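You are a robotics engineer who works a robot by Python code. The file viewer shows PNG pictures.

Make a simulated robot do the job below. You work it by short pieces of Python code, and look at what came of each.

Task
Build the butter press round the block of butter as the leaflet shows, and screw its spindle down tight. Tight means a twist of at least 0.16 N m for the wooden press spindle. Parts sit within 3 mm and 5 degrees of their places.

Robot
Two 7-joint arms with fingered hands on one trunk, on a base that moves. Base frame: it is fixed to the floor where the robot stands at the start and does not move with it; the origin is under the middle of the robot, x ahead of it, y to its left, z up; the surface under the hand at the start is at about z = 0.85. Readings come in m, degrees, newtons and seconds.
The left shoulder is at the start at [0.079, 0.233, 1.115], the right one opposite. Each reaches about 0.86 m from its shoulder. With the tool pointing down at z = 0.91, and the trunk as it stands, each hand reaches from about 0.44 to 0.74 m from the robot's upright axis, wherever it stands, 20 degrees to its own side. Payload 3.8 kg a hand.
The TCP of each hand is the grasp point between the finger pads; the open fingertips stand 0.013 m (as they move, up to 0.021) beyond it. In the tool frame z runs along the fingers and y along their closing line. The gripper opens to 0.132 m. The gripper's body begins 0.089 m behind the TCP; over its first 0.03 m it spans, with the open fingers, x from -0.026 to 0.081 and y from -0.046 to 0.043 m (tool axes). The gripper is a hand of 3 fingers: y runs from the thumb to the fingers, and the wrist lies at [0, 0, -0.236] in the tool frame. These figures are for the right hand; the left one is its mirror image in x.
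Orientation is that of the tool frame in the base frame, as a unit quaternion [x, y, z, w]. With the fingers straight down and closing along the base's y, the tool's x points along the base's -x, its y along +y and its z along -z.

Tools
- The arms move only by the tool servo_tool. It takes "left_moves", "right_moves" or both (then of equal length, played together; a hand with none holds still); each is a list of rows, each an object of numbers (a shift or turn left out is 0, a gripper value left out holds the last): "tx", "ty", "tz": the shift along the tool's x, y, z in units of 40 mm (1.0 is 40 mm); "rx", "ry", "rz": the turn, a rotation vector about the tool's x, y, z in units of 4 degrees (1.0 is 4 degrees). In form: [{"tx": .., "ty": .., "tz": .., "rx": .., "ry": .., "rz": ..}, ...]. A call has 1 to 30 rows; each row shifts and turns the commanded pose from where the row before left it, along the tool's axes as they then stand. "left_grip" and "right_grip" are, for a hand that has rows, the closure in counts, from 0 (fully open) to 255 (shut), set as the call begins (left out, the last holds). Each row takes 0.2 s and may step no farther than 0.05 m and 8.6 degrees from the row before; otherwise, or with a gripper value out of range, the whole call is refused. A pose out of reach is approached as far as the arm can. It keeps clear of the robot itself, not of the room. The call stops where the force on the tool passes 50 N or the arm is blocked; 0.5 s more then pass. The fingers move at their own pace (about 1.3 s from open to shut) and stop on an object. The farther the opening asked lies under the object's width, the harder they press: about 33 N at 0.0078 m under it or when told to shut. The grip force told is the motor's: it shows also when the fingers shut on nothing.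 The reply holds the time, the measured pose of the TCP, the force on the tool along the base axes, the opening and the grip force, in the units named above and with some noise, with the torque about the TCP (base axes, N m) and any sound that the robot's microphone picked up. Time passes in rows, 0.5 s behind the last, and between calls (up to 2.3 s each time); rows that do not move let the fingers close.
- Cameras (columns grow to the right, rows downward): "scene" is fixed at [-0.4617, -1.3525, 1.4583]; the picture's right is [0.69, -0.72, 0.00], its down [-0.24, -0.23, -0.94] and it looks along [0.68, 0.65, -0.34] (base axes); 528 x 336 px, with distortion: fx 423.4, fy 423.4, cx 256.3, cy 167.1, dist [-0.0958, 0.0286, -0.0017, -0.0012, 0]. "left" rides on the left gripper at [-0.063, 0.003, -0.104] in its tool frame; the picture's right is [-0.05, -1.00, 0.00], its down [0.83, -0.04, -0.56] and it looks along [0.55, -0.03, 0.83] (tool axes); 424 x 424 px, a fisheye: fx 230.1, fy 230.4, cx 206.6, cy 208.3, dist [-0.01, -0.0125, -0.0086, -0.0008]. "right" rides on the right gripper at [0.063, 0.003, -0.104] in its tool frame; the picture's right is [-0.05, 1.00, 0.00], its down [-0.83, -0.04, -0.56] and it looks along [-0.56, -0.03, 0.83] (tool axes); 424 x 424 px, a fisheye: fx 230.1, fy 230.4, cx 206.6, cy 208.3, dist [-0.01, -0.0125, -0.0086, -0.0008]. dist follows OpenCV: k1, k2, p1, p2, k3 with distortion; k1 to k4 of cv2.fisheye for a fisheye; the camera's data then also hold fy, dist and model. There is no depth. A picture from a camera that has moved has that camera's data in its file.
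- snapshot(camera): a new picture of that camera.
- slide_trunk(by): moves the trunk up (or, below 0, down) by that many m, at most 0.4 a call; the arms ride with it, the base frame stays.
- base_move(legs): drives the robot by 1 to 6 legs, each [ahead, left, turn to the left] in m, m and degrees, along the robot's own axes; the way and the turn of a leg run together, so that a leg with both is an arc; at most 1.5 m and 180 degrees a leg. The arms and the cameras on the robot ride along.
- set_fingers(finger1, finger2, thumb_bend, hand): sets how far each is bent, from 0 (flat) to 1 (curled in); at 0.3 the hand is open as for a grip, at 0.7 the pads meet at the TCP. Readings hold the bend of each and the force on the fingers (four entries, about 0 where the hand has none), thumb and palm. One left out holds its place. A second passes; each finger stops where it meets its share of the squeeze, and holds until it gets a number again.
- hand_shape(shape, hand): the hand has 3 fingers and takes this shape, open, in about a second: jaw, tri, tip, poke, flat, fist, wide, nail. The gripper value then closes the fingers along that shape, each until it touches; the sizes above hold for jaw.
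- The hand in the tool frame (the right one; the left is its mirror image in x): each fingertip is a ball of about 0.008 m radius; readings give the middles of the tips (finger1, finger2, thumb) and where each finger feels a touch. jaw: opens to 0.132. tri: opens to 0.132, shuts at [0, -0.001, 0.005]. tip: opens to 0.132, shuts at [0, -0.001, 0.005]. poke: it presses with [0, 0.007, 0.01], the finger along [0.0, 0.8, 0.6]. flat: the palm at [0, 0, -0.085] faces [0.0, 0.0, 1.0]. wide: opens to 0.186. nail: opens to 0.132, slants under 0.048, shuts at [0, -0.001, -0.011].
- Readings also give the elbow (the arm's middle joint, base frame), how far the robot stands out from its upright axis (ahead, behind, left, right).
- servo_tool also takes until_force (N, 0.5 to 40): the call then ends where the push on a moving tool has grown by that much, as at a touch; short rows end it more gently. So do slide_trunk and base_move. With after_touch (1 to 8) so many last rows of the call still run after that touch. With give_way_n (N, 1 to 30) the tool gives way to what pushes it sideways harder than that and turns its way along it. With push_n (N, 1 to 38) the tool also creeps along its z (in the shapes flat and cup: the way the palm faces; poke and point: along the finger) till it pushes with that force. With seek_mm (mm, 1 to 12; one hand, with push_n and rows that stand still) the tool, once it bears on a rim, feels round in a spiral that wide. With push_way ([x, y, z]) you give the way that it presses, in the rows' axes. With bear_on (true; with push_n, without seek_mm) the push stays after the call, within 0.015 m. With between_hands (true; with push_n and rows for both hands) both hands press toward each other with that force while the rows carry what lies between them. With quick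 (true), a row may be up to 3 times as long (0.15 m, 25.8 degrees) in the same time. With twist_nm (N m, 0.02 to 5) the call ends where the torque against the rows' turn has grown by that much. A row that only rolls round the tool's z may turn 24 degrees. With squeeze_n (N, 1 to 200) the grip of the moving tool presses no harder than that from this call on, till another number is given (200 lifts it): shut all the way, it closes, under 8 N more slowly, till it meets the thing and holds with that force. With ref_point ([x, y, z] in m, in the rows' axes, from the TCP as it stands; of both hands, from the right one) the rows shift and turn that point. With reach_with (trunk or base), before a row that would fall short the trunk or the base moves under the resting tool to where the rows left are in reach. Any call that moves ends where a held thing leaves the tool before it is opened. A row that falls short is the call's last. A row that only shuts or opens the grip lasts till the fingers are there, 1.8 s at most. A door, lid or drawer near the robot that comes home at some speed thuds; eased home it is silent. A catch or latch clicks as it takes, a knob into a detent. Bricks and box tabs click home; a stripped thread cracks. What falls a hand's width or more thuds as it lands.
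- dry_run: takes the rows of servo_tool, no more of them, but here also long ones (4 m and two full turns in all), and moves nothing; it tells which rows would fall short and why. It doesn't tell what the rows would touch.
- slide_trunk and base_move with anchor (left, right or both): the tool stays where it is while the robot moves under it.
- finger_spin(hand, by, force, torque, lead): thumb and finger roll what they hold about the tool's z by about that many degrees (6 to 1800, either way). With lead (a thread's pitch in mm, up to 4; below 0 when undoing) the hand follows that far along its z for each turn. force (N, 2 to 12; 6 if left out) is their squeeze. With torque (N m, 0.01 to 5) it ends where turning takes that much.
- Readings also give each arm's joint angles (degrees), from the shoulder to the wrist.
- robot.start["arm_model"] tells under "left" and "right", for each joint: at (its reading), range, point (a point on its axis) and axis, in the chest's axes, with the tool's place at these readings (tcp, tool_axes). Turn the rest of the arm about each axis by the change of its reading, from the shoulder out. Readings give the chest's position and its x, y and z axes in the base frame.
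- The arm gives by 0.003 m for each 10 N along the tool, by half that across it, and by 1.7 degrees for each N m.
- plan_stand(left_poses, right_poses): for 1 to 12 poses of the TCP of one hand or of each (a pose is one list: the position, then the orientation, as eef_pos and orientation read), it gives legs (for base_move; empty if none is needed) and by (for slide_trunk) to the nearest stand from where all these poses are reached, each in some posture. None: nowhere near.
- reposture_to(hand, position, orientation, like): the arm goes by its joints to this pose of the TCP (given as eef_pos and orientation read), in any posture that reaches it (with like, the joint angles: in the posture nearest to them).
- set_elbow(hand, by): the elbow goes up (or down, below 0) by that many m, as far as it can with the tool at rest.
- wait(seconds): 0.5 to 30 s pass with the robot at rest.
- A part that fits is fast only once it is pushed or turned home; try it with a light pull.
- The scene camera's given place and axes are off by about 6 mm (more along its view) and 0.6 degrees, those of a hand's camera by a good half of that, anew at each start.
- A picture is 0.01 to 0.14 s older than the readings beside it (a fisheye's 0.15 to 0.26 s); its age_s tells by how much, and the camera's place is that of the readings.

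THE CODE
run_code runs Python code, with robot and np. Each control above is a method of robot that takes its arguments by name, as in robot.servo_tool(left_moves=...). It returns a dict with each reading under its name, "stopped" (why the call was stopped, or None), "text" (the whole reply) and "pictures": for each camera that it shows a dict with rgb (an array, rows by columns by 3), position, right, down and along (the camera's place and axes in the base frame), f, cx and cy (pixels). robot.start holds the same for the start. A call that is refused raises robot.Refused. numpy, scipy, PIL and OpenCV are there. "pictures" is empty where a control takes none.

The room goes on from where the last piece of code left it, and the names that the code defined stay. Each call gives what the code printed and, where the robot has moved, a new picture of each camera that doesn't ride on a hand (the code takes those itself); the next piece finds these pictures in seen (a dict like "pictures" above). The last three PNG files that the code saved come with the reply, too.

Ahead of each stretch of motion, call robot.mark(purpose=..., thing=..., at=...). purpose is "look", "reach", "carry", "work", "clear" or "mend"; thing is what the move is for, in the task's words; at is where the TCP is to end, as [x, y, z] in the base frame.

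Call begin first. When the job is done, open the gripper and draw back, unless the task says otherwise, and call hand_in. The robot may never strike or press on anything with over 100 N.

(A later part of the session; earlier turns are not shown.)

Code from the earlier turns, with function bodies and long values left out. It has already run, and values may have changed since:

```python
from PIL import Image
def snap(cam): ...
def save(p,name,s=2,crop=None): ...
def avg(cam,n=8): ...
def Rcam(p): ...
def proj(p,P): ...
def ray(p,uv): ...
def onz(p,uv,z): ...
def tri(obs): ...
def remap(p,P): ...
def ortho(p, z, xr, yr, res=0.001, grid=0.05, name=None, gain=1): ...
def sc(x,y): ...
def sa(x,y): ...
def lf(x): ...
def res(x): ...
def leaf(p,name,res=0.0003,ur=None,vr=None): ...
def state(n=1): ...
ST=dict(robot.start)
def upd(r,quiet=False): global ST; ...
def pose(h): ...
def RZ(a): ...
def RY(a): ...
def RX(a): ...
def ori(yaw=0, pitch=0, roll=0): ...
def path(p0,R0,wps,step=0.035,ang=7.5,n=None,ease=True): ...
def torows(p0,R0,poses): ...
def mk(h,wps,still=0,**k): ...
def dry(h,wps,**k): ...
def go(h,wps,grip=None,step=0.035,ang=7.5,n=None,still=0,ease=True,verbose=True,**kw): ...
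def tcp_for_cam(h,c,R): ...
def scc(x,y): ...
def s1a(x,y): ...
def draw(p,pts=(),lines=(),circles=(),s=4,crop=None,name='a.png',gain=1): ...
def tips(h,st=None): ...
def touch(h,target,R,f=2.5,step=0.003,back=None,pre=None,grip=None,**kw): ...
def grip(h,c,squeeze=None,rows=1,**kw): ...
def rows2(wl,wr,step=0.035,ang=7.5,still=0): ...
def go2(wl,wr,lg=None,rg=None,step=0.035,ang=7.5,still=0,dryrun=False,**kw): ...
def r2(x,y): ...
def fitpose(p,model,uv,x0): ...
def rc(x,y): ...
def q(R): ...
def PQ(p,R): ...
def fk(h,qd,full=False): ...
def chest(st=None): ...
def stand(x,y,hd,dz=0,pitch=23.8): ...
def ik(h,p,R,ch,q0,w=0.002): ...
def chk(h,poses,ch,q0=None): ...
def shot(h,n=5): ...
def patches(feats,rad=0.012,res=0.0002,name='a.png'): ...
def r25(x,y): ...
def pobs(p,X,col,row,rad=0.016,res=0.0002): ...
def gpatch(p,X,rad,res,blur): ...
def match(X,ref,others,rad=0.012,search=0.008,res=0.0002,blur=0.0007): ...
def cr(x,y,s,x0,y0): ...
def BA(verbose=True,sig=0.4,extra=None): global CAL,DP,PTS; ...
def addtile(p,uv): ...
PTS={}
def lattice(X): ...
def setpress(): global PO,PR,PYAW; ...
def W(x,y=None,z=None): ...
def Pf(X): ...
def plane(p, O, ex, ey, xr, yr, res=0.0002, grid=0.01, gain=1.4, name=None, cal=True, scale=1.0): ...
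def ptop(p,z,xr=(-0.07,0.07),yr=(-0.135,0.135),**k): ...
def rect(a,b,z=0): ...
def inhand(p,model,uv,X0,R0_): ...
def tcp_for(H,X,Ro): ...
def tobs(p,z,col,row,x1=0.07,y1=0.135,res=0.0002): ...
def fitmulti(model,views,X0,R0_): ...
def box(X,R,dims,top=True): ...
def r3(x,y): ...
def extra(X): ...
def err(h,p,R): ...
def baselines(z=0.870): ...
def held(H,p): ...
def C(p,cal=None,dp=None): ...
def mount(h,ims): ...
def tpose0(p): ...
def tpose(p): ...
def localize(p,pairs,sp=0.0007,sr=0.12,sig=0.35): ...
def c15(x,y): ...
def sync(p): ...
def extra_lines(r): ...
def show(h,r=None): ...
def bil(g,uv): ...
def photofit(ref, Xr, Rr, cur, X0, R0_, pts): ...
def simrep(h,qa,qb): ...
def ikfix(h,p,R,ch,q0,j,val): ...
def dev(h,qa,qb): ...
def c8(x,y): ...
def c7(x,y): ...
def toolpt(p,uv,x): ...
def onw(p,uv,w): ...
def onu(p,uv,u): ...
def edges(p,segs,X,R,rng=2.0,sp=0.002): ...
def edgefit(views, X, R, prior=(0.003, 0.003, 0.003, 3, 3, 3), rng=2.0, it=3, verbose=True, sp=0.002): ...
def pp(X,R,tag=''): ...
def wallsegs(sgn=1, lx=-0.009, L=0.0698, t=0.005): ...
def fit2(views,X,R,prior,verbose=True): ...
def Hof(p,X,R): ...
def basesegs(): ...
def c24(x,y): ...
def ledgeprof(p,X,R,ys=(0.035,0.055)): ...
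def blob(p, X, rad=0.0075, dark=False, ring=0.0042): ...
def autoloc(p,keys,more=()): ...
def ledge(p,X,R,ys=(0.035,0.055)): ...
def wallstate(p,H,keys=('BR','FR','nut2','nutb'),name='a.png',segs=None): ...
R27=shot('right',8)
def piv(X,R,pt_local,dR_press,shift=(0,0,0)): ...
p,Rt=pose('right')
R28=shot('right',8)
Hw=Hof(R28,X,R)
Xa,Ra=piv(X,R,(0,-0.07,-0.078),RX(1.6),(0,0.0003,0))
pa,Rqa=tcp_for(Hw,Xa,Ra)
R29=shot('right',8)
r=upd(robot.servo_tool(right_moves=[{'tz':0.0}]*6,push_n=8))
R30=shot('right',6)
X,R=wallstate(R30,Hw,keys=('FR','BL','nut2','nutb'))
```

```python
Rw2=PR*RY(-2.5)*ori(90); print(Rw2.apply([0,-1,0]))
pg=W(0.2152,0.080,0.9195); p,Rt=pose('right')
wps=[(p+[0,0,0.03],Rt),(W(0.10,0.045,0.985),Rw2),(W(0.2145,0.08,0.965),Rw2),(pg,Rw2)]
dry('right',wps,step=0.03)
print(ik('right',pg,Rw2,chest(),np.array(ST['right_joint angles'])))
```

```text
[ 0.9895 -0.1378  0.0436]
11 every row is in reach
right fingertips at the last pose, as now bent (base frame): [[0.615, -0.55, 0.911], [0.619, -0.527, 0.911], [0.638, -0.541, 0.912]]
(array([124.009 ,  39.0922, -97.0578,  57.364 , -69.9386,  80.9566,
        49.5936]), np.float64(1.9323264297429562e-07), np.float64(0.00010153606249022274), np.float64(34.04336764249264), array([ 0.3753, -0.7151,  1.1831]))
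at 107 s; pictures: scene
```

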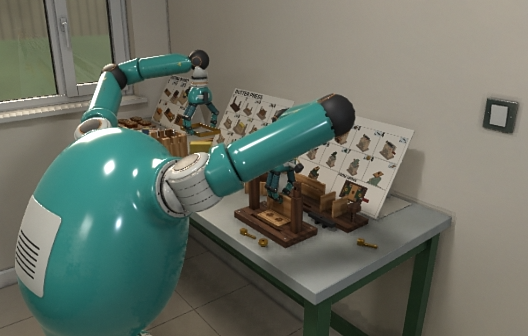

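```python
Rw2=PR*RY(2.5)*ori(90)
wps=[(p+[0,0,0.03],Rt),(W(0.10,0.045,0.985),Rw2),(W(0.2155,0.08,0.965),Rw2),(pg,Rw2)]
rr=dry('right',wps,step=0.03)
if 'every row' in rr['text']:
    robot.mark(purpose='clear',thing='first long wall',at=[float(v) for v in p+[0,0,0.03]])
    r=upd(robot.servo_tool(right_moves=[{'tz':-0.001/0.04},{'tz':0.0}],right_grip=195)); show('right',r)
    robot.mark(purpose='reach',thing='second long wall',at=[float(v) for v in pg])
    r=go('right',wps,step=0.03,still=4); err('right',pg,Rw2)
    R31=shot('right',6); R31['name']='R31'
    WS2=wallsegs(-1,t=0.00485)
    Xr,Rr=edgefit([(R31,WS2[:8])],W(0.2155,0.070,0.928),PR,(0.002,0.002,0.002,0.02,0.02,1),rng=4); pp(Xr,Rr); print(Pf(tips('right',R31['st'])))
    draw(C(R31),lines=[(Rr.apply(np.array(s))+Xr,(255,0,255)) for s in WS2],s=3,name='a.png',gain=1.4)
```

```text
11 every row is in reach
right fingertips at the last pose, as now bent (base frame): [[0.615, -0.55, 0.912], [0.618, -0.526, 0.912], [0.638, -0.541, 0.912]]
right t 107.7 stop None p [ 0.4385 -0.5843  0.9269] q [-0.6568  0.7537  0.024   0.004 ] F [-0.2, 0.4, -0.3] M [-0.01, 0.01, 0.01] open 0.015 gf 0.0 J [134.2, 66.6, -104.1, 112.5, -68.1, 70.8, 73.7]
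right t 111.0 stop None p [ 0.6258 -0.5414  0.9202] q [-0.6573  0.7533  0.017  -0.015 ] F [0.0, -0.1, 0.2] M [0.01, -0.02, -0.02] open 0.0315 gf 0.0 J [125.0, 34.9, -100.8, 47.4, -62.4, 85.3, 42.8]
  err mm (press axes) [-0.3 -0.4  0.7] deg [-0.01  0.1   0.14]
  edge res {0: (19, -0.15), 1: (24, 0.28), 2: (6, 0.35), 3: (16, -0.26), 4: (4, 0.09), 5: (1, 0.55), 6: (4, -0.05), 7: (4, 0.12)}
 press mm [214.88  69.28 927.83] deg [ 0.   -0.   -0.04]
[[0.1913 0.0672 0.9155]
 [0.1903 0.0917 0.9172]
 [0.2389 0.0799 0.9144]]
at 111 s; pictures: scene, a.png
```

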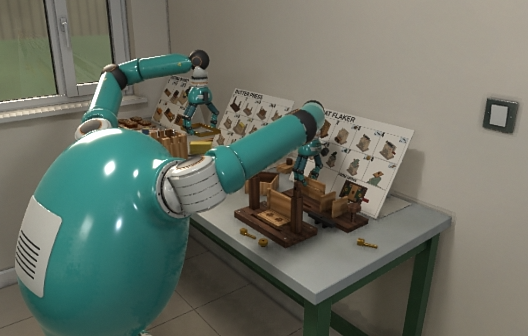

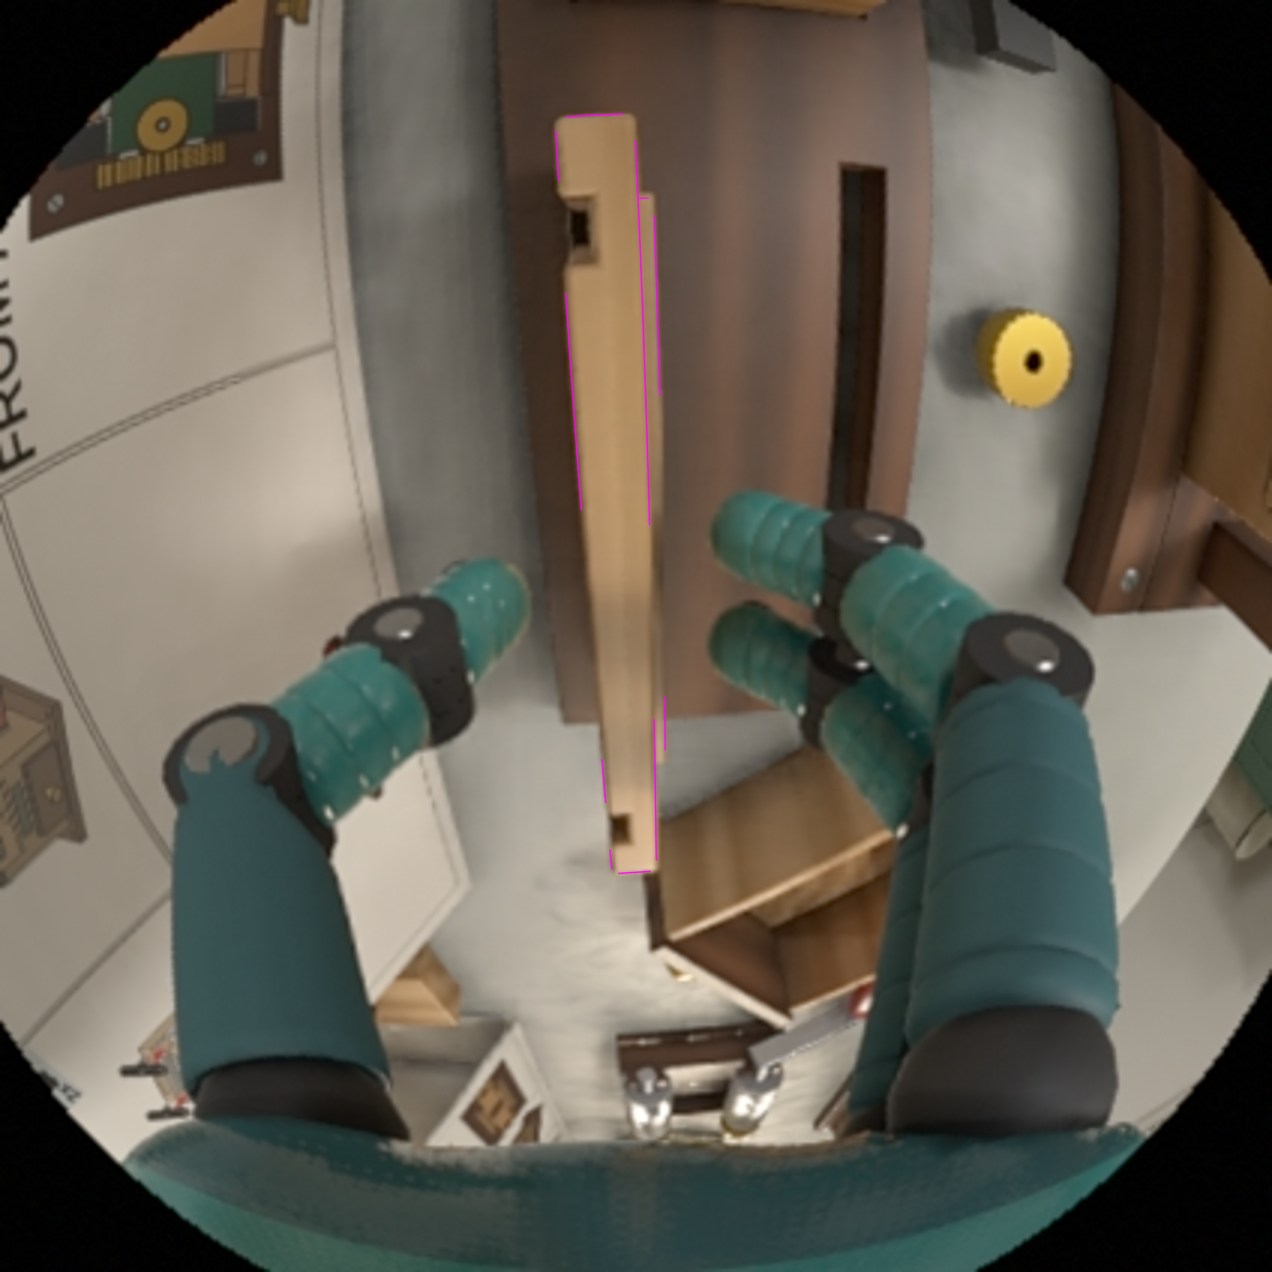

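```python
r=upd(robot.servo_tool(right_moves=[{'tz':0.001/0.04}]+[{'tz':0.0}]*5,right_grip=255,squeeze_n=28)); show('right',r); print(r['right_fingertips'],r.get('right_mean force'))
R32=shot('right',4); R32['name']='R32'
Xr,Rr=edgefit([(R32,WS2[:8])],Xr,PR,(0.002,0.002,0.002,0.02,0.02,1),rng=3,verbose=False); Hw2=Hof(R32,Xr,Rr); print(Hw2[0])
robot.mark(purpose='carry',thing='second long wall',at=[float(v) for v in W(-0.033,0.01,0.93)])
sync(R32); p,Rt=pose('right')
r=go('right',[(p+[0,0,0.022],Rt)],step=0.011,until_force=10,ease=False,verbose=False)
if not r['stopped']:
    Rn=PR*RX(-1.5)
    p1,Rq=tcp_for(Hw2,W(-0.0333,-0.0012,0.886)+Rn.apply([0,0,0.078]),Rn); print(Pf(p1))
    r=go('right',[(W(0.205,0.072,1.015),Rt),(W(0.11,0.0105,1.032),Rq),(W(0.03,0.0105,1.032),Rq),(W(-0.031,0.0105,1.015),Rq),(p1,Rq)],step=0.032,still=4); err('right',p1,Rq)
    R33=shot('right',8); R33['name']='R33'; print(r['right_fingertips'])
    Xh,Rh_=held(Hw2,R33)
    draw(C(R33),lines=baselines()+[(Rh_.apply(np.array(s))+Xh,(255,0,255)) for s in WS2],pts=[PTS[k] for k in('BR','FR','FL','BL','nut2','nutb')],s=4,crop=(40,0,320,330),name='a.png',gain=1.6)
else: show('right',r)
```

```text
right t 112.7 stop None p [ 0.6246 -0.5415  0.9199] q [-0.6573  0.7533  0.017  -0.016 ] F [-0.9, -0.3, 0.1] M [0.02, 0.01, 0.02] open 0.0066 gf 27.8 J [125.1, 35.2, -100.8, 48.0, -62.4, 85.1, 43.1]
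[[0.0117, 0.0113, 0.0046], [-0.0119, 0.0099, 0.0048], [0.0002, -0.0099, 0.0029]] [0.09, 0.19, 0.07]
[ 0.0084  0.0006 -0.0093]
[-0.0331  0.009   0.9545]
right t 117.6 stop None p [ 0.3713 -0.5736  0.9543] q [-0.6572  0.7532  0.008  -0.025 ] F [0.1, 1.4, -1.3] M [-0.01, 0.01, 0.04] open 0.0065 gf 27.9 J [140.5, 67.2, -102.6, 123.3, -64.8, 74.3, 84.3]
  err mm (press axes) [ 0.4  3.5 -0.2] deg [ 0.08 -0.03  0.11]
[[0.0125, 0.0099, 0.0045], [-0.0119, 0.0099, 0.0048], [0.0002, -0.0099, 0.0029]]
at 118 s; pictures: scene, a.png
```

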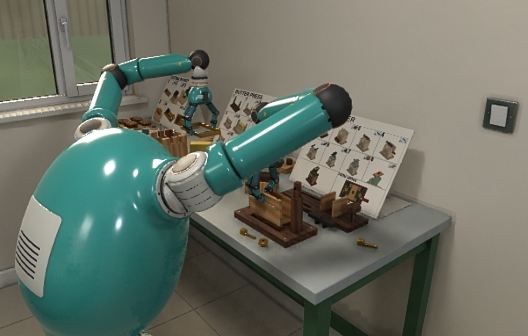

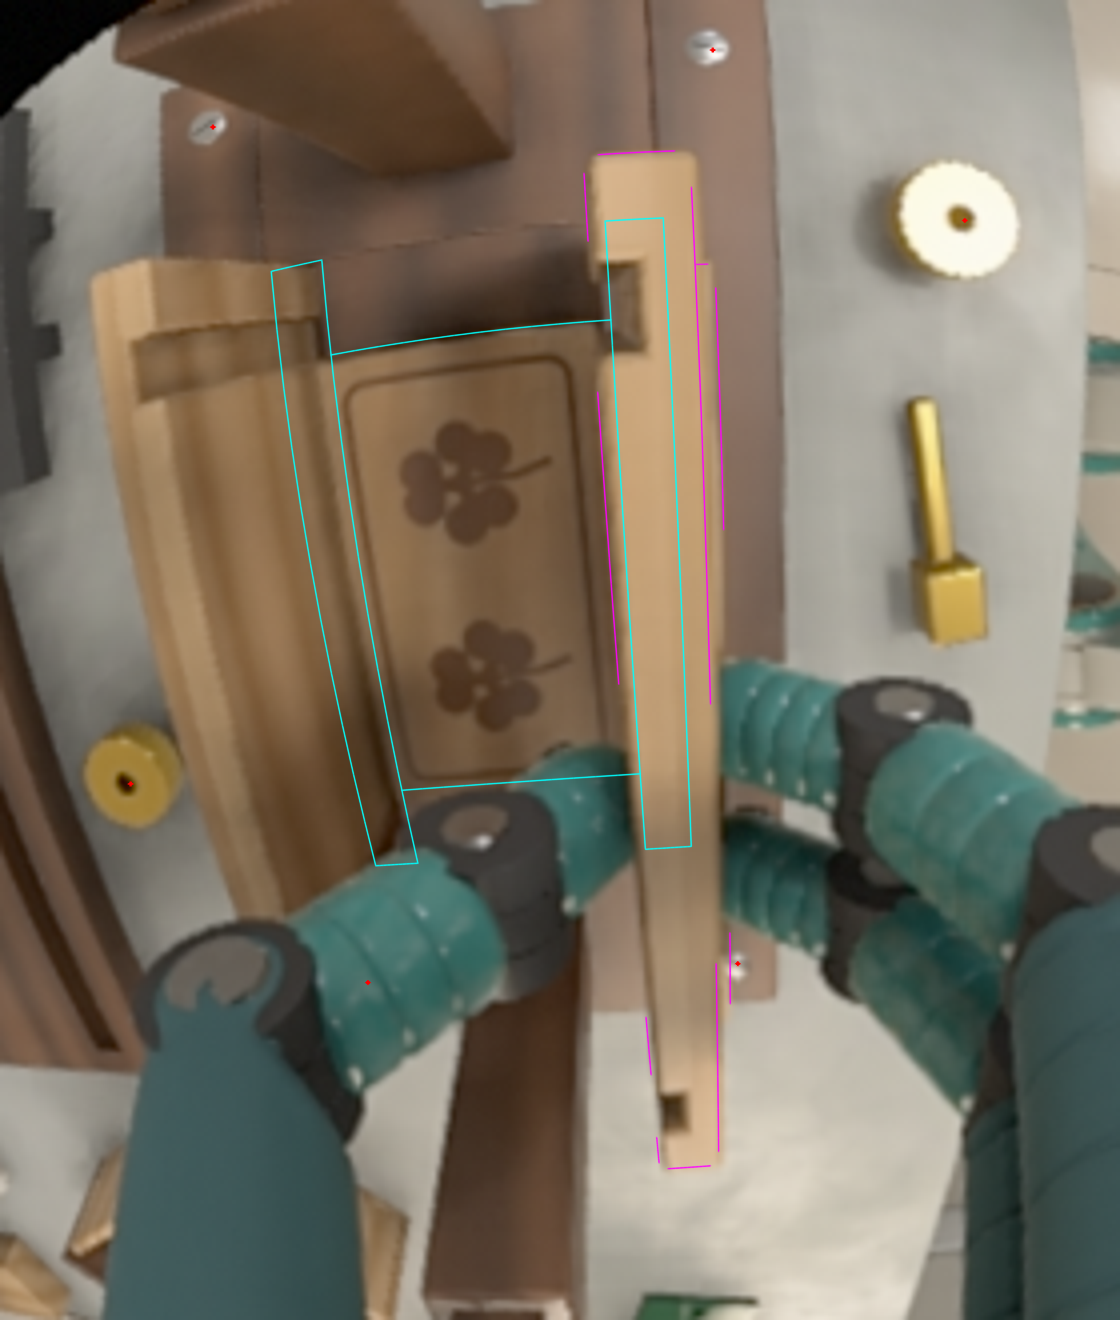

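```python
def c33(x,y): return cr(x,y,4,40,0)
localize(R33,[(PTS['BR'],c33(208,127)),(PTS['FR'],c33(707,47)),(PTS['nut2'],c33(125,782)),(PTS['nutb'],c33(961,217)),(PTS['cBR'],c33(161,93)),(W(-0.0618,0.121,0.8703),c33(777,997))])
X,R=edgefit([(R33,WS2[:8])],*held(Hw2,R33),(0.002,0.002,0.002,0.05,0.02,1),rng=2.5); pp(X,R)
def strip(p,X,R,z=-0.024): return plane(p,R.apply([0,0,z])+X,R.apply([1,0,0]),R.apply([0,1,0]),(-0.014,0.008),(-0.07,0.07),res=0.0001,grid=0.002,gain=1.5)
X31,R31_=edgefit([(R31,WS2[:8])],W(0.2149,0.0693,0.928),PR,(0.002,0.002,0.002,0.02,0.02,1),rng=3,verbose=False)
Image.fromarray(np.vstack([strip(R33,X,R),strip(R31,X31,R31_),strip(R33,X,R,-0.078),strip(R31,X31,R31_,-0.078)])).save('a.png')
print(ledge(R33,X,R,(-0.055,-0.035)),ledge(R31,X31,R31_,(-0.055,-0.035)))
```

```text
localize [0.82 0.13 0.52] [-0.    0.03  0.02] res [-0.1 -0.3  0.1  0.1  0.3  0.3 -0.1  0.1 -0.  -0.  -0.1 -0.1]
  edge res {0: (21, -0.25), 1: (13, 0.24), 2: (6, 0.76), 3: (15, -0.08), 4: (4, -0.13), 5: (4, 0.69), 6: (4, 0.02), 7: (4, -0.03)}
 press mm [-34.3    4.14 964.26] deg [-1.48 -0.06 -0.04]
ledge edge -7.71 mm, strength 24
ledge edge -9.01 mm, strength 41
-3.068195287010101 0.019800817891526556
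at 118 s; pictures: a.png
```

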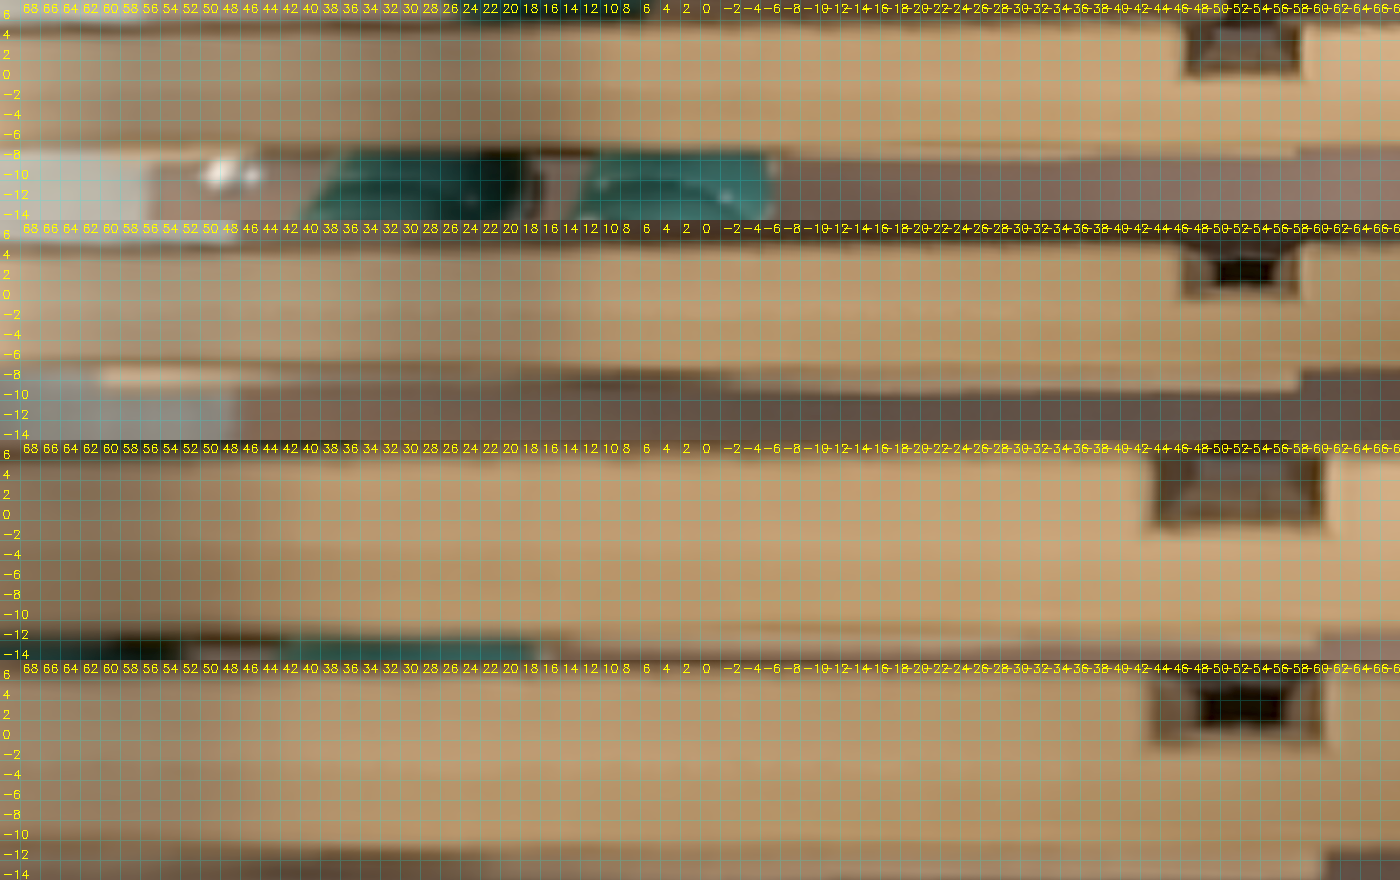

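```python
def gstrip(p,X,R,y=-0.0545): 
    im=plane(p,R.apply([0,y,-0.078])+X,R.apply([1,0,0]),R.apply([0,1,0]),(-0.004,0.012),(-0.012,0.012),res=0.00004,grid=0.002,gain=1.0,scale=1.8); return im
Image.fromarray(np.hstack([gstrip(R33,X,R),gstrip(R31,X31,R31_)])).save('a.png')
xs=np.arange(-0.002,0.009,0.0005)
for p_,X_,R_ in((R33,X,R),(R31,X31,R31_)):
    P=np.stack(np.broadcast_arrays(xs[:,None],np.linspace(-0.057,-0.052,6)[None],-0.078),-1); uv=proj(C(p_),R_.apply(P.reshape(-1,3)).reshape(P.shape)+X_)
    print([(round(float(x)*1e3,1),[int(bil(p_['rgb'][...,c],uv)[i].mean()) for c in (0,2)]) for i,x in enumerate(xs)])
```

```text
[(-2.0, [171, 80]), (-1.5, [160, 74]), (-1.0, [142, 65]), (-0.5, [116, 48]), (0.0, [92, 34]), (0.5, [78, 28]), (1.0, [73, 29]), (1.5, [75, 33]), (2.0, [75, 34]), (2.5, [73, 33]), (3.0, [72, 33]), (3.5, [69, 34]), (4.0, [67, 36]), (4.5, [67, 39]), (5.0, [66, 41]), (5.5, [62, 39]), (6.0, [53, 31]), (6.5, [39, 18]), (7.0, [30, 10]), (7.5, [28, 8]), (8.0, [27, 8]), (8.5, [27, 8])]
[(-2.0, [144, 65]), (-1.5, [138, 61]), (-1.0, [128, 56]), (-0.5, [116, 51]), (0.0, [102, 46]), (0.5, [85, 39]), (1.0, [61, 27]), (1.5, [36, 12]), (2.0, [18, 2]), (2.5, [8, 0]), (3.0, [7, 0]), (3.5, [7, 0]), (4.0, [7, 0]), (4.5, [8, 0]), (5.0, [16, 5]), (5.5, [28, 13]), (6.0, [38, 21]), (6.5, [33, 16]), (7.0, [30, 12]), (7.5, [27, 10]), (8.0, [27, 10]), (8.5, [28, 11])]
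at 118 s; pictures: a.png
```

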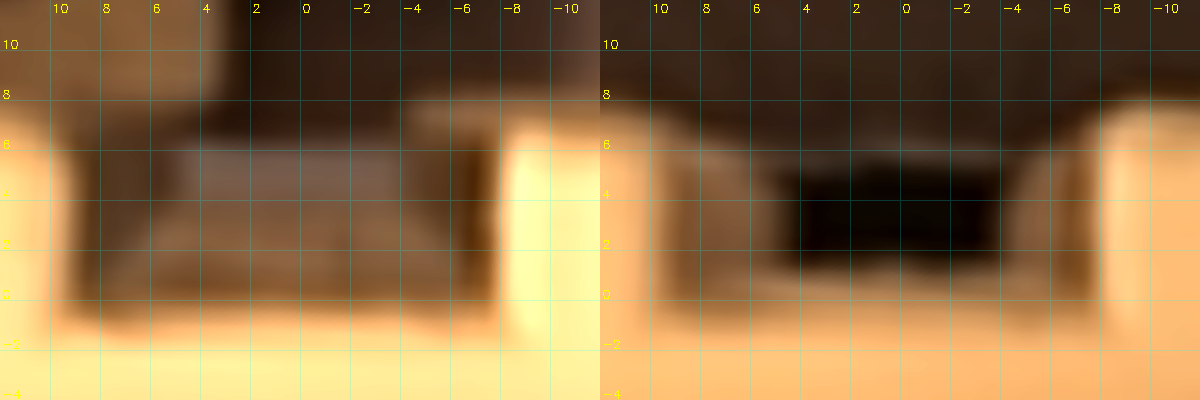

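```python
R=R*RY(-2.15); Hw2=Hof(R33,X,R); sync(R33)
p1,Rq=tcp_for(Hw2,W(-0.0333,-0.0012,0.8765)+Rn.apply([0,0,0.078]),Rn)
r=go('right',[(p1+[0,0,0.004],Rq),(p1,Rq)],step=0.004,ang=1,still=4); err('right',p1,Rq)
R34=shot('right',8); R34['name']='R34'
def wallstate2(p,H,keys=('BR','FR','nut2','nutb'),more=()):
    autoloc(p,keys,more)
    X,R=edgefit([(p,WS2[:8])],*held(H,p),(0.002,0.002,0.002,0.3,0.02,1),rng=2.5,verbose=False); pp(X,R); print('bottom corners R,L',Pf(X+R.apply([[0,-0.07,-0.078],[0,0.07,-0.078]])))
    draw(C(p),lines=baselines()+[(R.apply(np.array(s))+X,(255,0,255)) for s in WS2],pts=[PTS[k] for k in keys],s=4,crop=(40,0,320,330),name='a.png',gain=1.6)
    Image.fromarray(gstrip(p,X,R)).save('b.png')
    return X,R
X,R=wallstate2(R34,Hw2)
```

```text
right t 119.5 stop None p [ 0.3699 -0.5787  0.9445] q [-0.6562  0.7533  0.019  -0.04  ] F [-1.2, -0.8, -0.7] M [-0.01, -0.01, 0.0] open 0.0065 gf 28.2 J [138.8, 67.1, -103.0, 122.3, -64.1, 74.4, 82.8]
  err mm (press axes) [-0.7 -1.5  0. ] deg [-0.39 -0.1  -0.01]
localize [ 0.91 -0.21 -0.75] [0.07 0.07 0.03] res [-0.1 -0.1 -0.   0.1  0.1  0.   0.2 -0.1]
 press mm [-33.84   1.56 960.83] deg [-1.94 -0.03 -0.24]
bottom corners R,L [[-0.0341 -0.071   0.8852]
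 [-0.0335  0.0689  0.8805]]
at 120 s; pictures: scene, a.png, b.png
```

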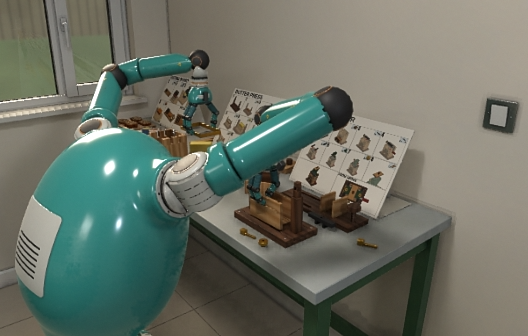

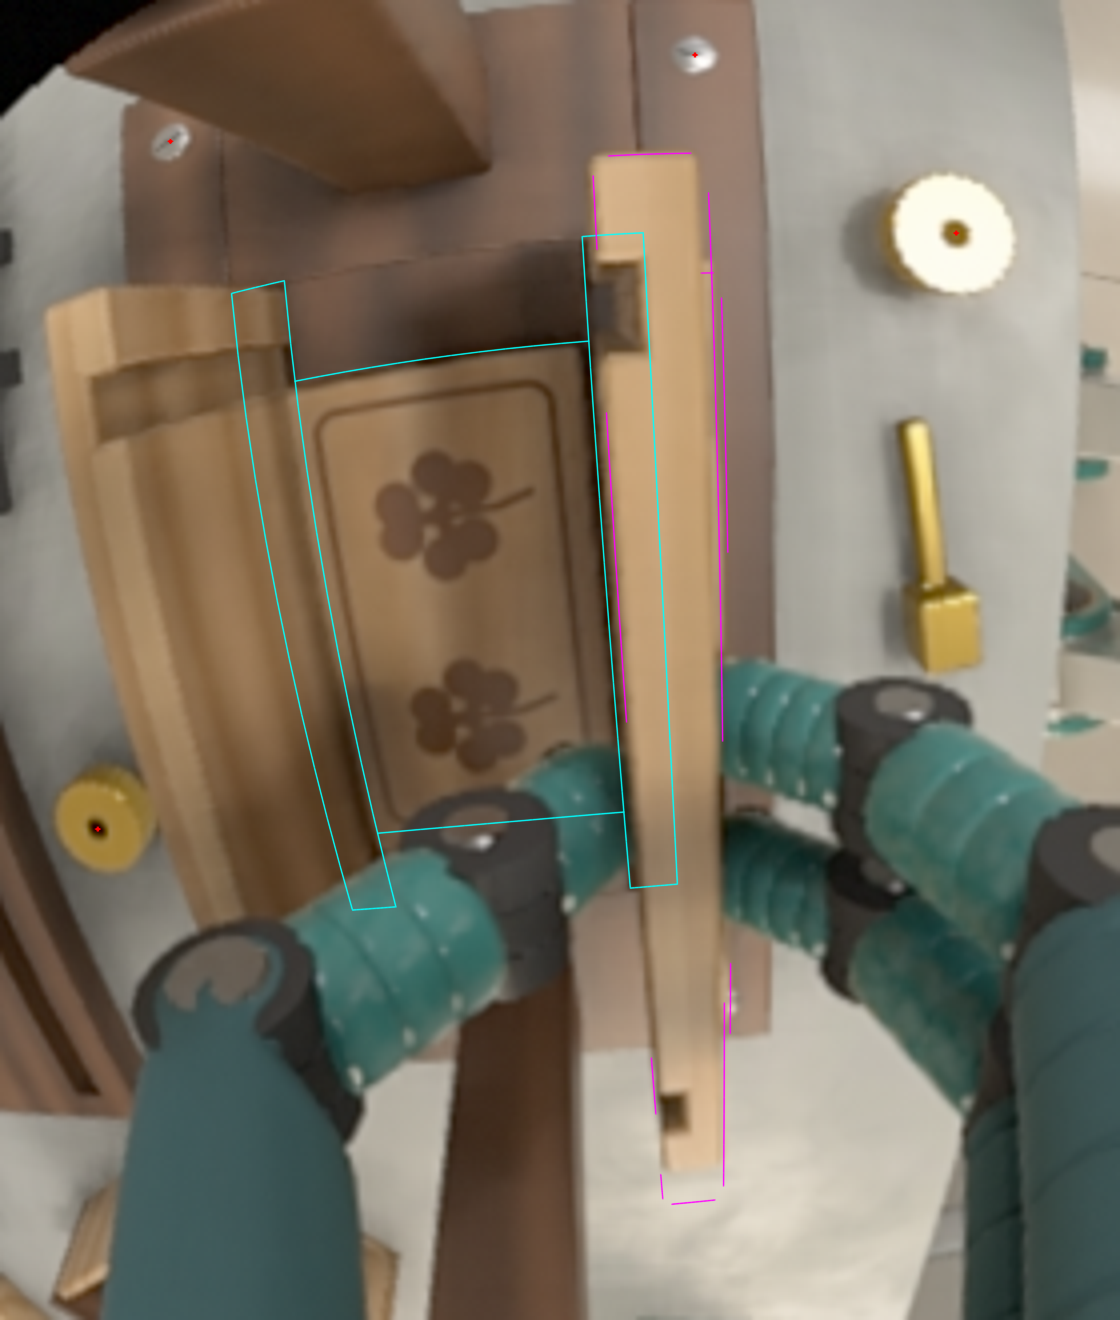

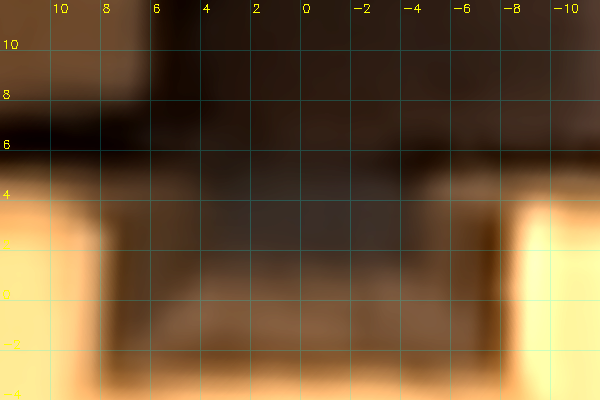

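```python
def wallshow(p,H,segs,crop=(40,0,320,330)):
    X,R=held(H,p); pp(X,R); print('bottom corners',Pf(X+R.apply([[0,-0.07,-0.078],[0,0.07,-0.078]])))
    draw(C(p),lines=baselines()+[(R.apply(np.array(s))+X,(255,0,255)) for s in segs],s=4,crop=crop,name='a.png',gain=1.6)
    Image.fromarray(gstrip(p,X,R)).save('b.png'); return X,R
X,R=wallshow(R34,Hw2,WS2)
```

```text
press mm [-34.21   0.3  954.99] deg [-1.78 -0.03 -0.03]
bottom corners [[-0.0342 -0.0721  0.8792]
 [-0.0341  0.0678  0.8749]]
at 120 s; pictures: a.png, b.png
```

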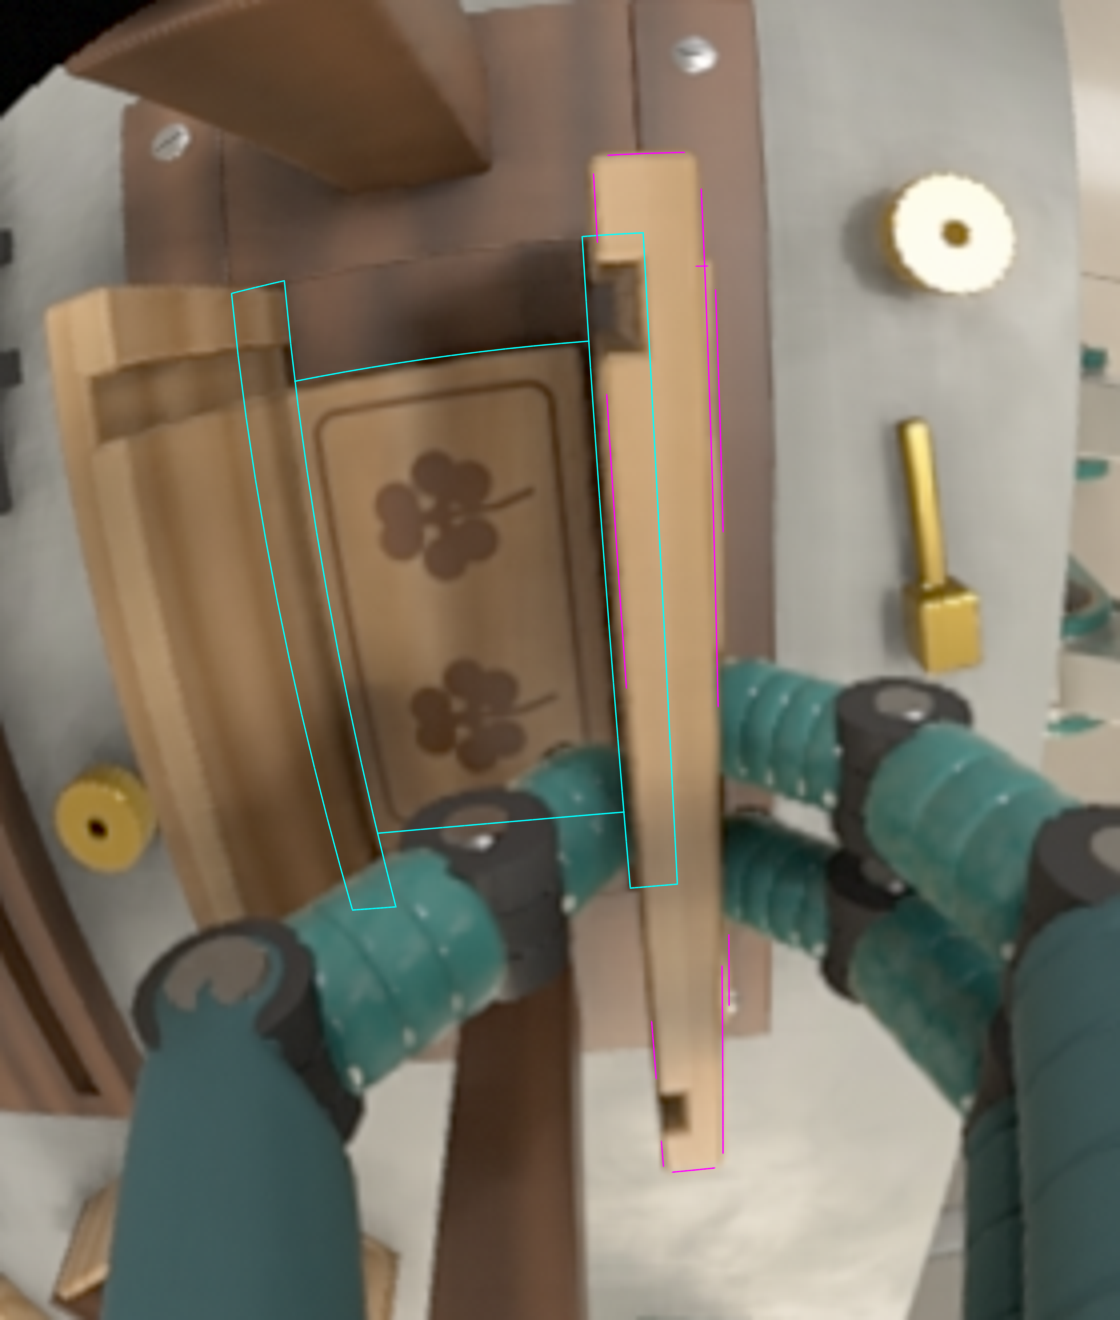

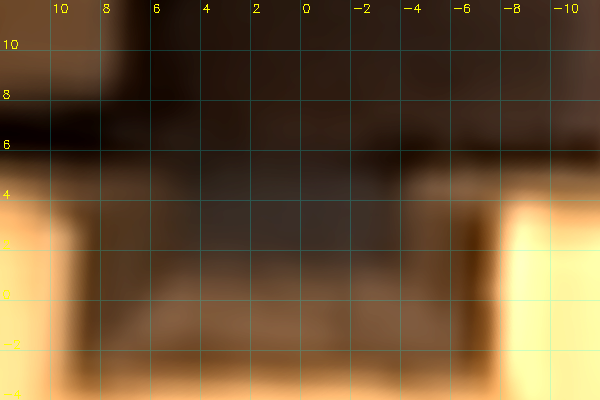

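```python
sync(R34); p,Rt=pose('right'); d=PR.apply([0.0009,0.0008,0])
r=go('right',[(p+d+[0,0,-0.002],Rt),(p+d+[0,0,-0.0072],Rt)],step=0.0012,until_force=3,ease=False,still=2)
r=upd(robot.wait(seconds=0.5)); print(r['right_mean force'],r['right_moment'])
R35=shot('right',8); R35['name']='R35'; autoloc(R35,('BR','FR','nut2','nutb'))
X,R=wallshow(R35,Hw2,WS2)
```

```text
right t 121.5 stop None p [ 0.3719 -0.5775  0.9388] q [-0.6562  0.7533  0.019  -0.04  ] F [-0.1, 0.1, 0.1] M [0.03, -0.01, 0.01] open 0.0065 gf 28.0 J [138.0, 66.7, -103.3, 122.1, -64.9, 73.8, 82.8]
[0.01, 0.37, -0.92] [0.01, 0.01, 0.01]
localize [-0.18  0.73 -0.08] [-0.06 -0.04 -0.03] res [-0.1 -0.2 -0.1  0.1  0.   0.1  0.1  0. ]
 press mm [-32.49   0.64 948.45] deg [-1.85 -0.05  0.02]
bottom corners [[-0.0324 -0.0718  0.8728]
 [-0.0324  0.0681  0.8682]]
at 122 s; pictures: scene, a.png, b.png
```

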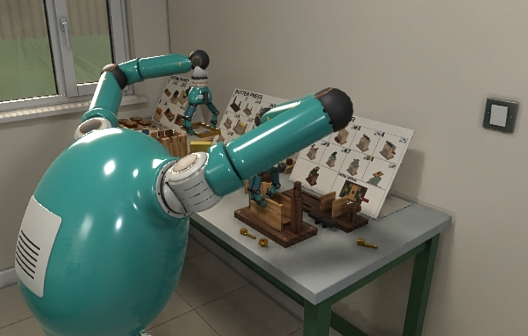

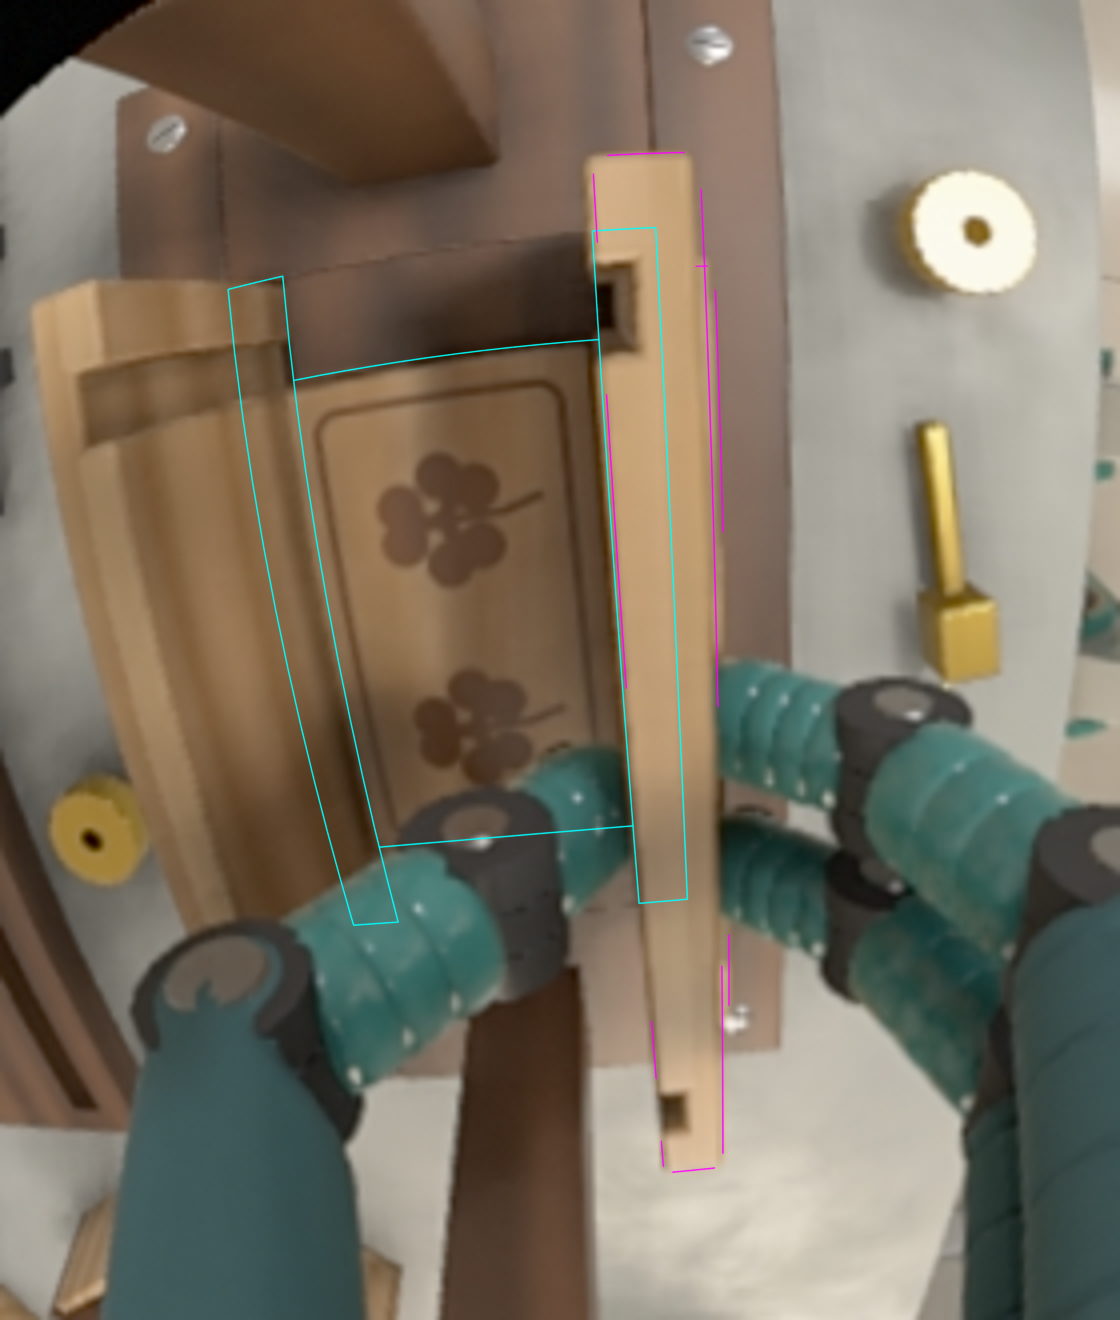

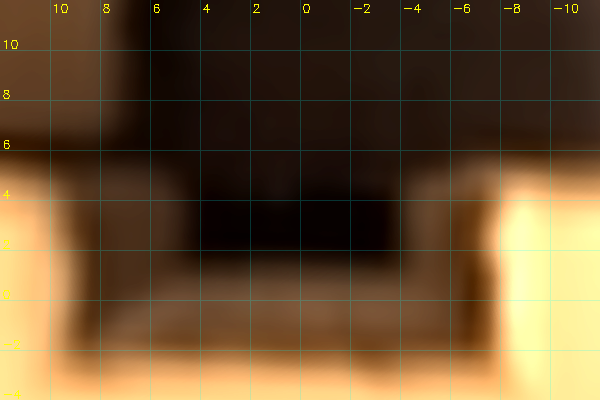

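```python
sync(R35); p,Rt=pose('right')
r=go('right',[(p+PR.apply([-0.0009,0.0032,-0.0005]),Rt)],step=0.0006,until_force=2,ease=False,still=1)
r=upd(robot.wait(seconds=0.5)); print(r['right_mean force'],r['right_moment'])
R36=shot('right',8); R36['name']='R36'; autoloc(R36,('BR','FR','nut2','nutb'))
X,R=wallshow(R36,Hw2,WS2)
```

```text
right t 123.6 stop None p [ 0.3717 -0.5744  0.9365] q [-0.6568  0.7528  0.02   -0.039 ] F [0.1, 0.0, -0.8] M [0.02, 0.0, 0.0] open 0.0065 gf 28.2 J [138.0, 66.3, -103.2, 122.1, -64.9, 73.7, 83.2]
[0.4, -0.13, -0.43] [0.07, 0.01, -0.03]
localize [ 0.51  1.05 -1.49] [-0.02 -0.02 -0.01] res [-0.3 -0.3  0.2  0.1  0.   0.2  0.1  0. ]
 press mm [-32.8    2.89 947.75] deg [-1.78  0.01 -0.03]
bottom corners [[-0.0328 -0.0695  0.872 ]
 [-0.0328  0.0704  0.8676]]
at 124 s; pictures: scene, a.png, b.png
```

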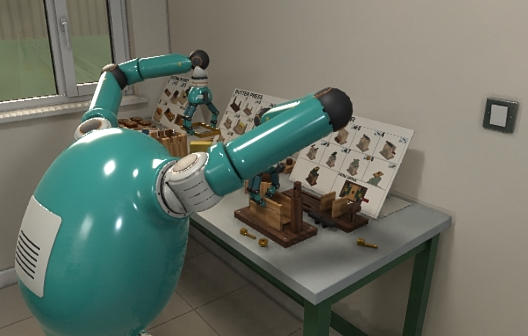

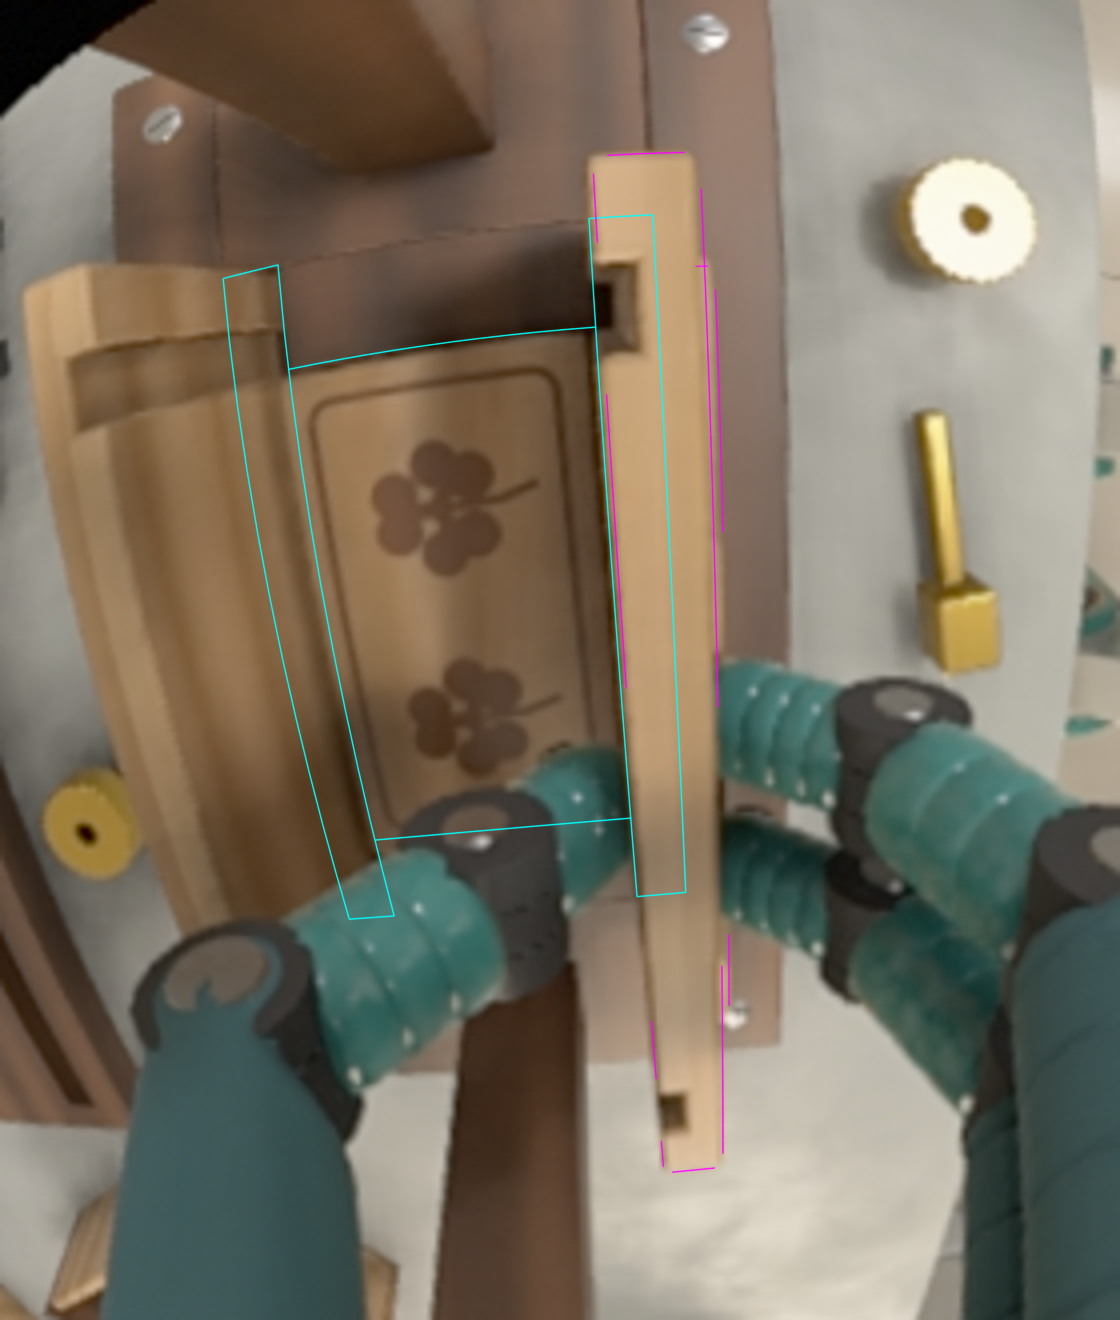

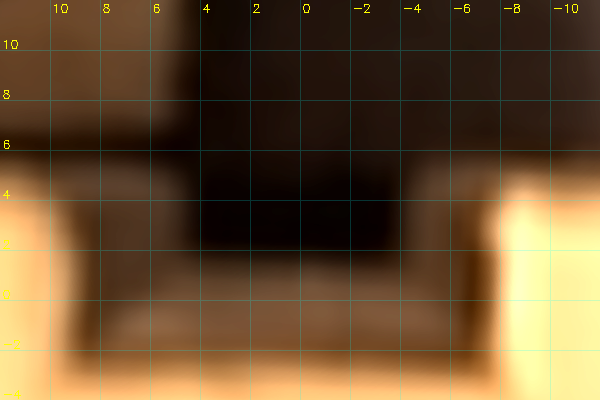

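```python
sync(R36)
Xa,Ra=piv(X,R,(0,0.07,-0.078),RX(1.75),(-0.0004,0.0002,0)); pa,Rqa=tcp_for(Hw2,Xa,Ra)
r=go('right',[(pa,Rqa),(pa-[0,0,0.010],Rqa)],step=0.0012,ang=0.5,until_force=5,ease=False)
r=upd(robot.wait(seconds=0.5)); print(r['right_mean force'],r['right_moment'])
R37=shot('right',8); R37['name']='R37'; autoloc(R37,('BR','FR','nutb'))
X,R=wallshow(R37,Hw2,WS2)
```

```text
right t 127.1 stop stopped in row 12 (right hand): the force on the tool changed by as much as was asked; the commanded pose now lies on the row's line, as far along as the tool got p [ 0.371  -0.5766  0.9301] q [-0.6568  0.7528  0.031  -0.029 ] F [0.3, -0.7, 0.3] M [-0.01, -0.01, -0.01] open 0.0067 gf 27.9 J [136.6, 67.8, -103.1, 123.2, -66.0, 71.8, 82.6]
  !! ["stopped in row 12 (right hand): the force on the tool changed by as much as was asked; the commanded pose now lies on the row's line, as far along as the tool got"]
[0.16, -0.1, 0.31] [0.05, 0.02, -0.01]
localize [-0.48 -0.31 -0.98] [ 0.07 -0.05 -0.03] res [-0.1 -0.   0.1 -0.2 -0.1  0.1]
 press mm [-33.54   0.89 940.68] deg [ 0.02  0.15 -0.02]
bottom corners [[-0.0338 -0.0691  0.8627]
 [-0.0337  0.0709  0.8627]]
at 128 s; pictures: scene, a.png, b.png
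```

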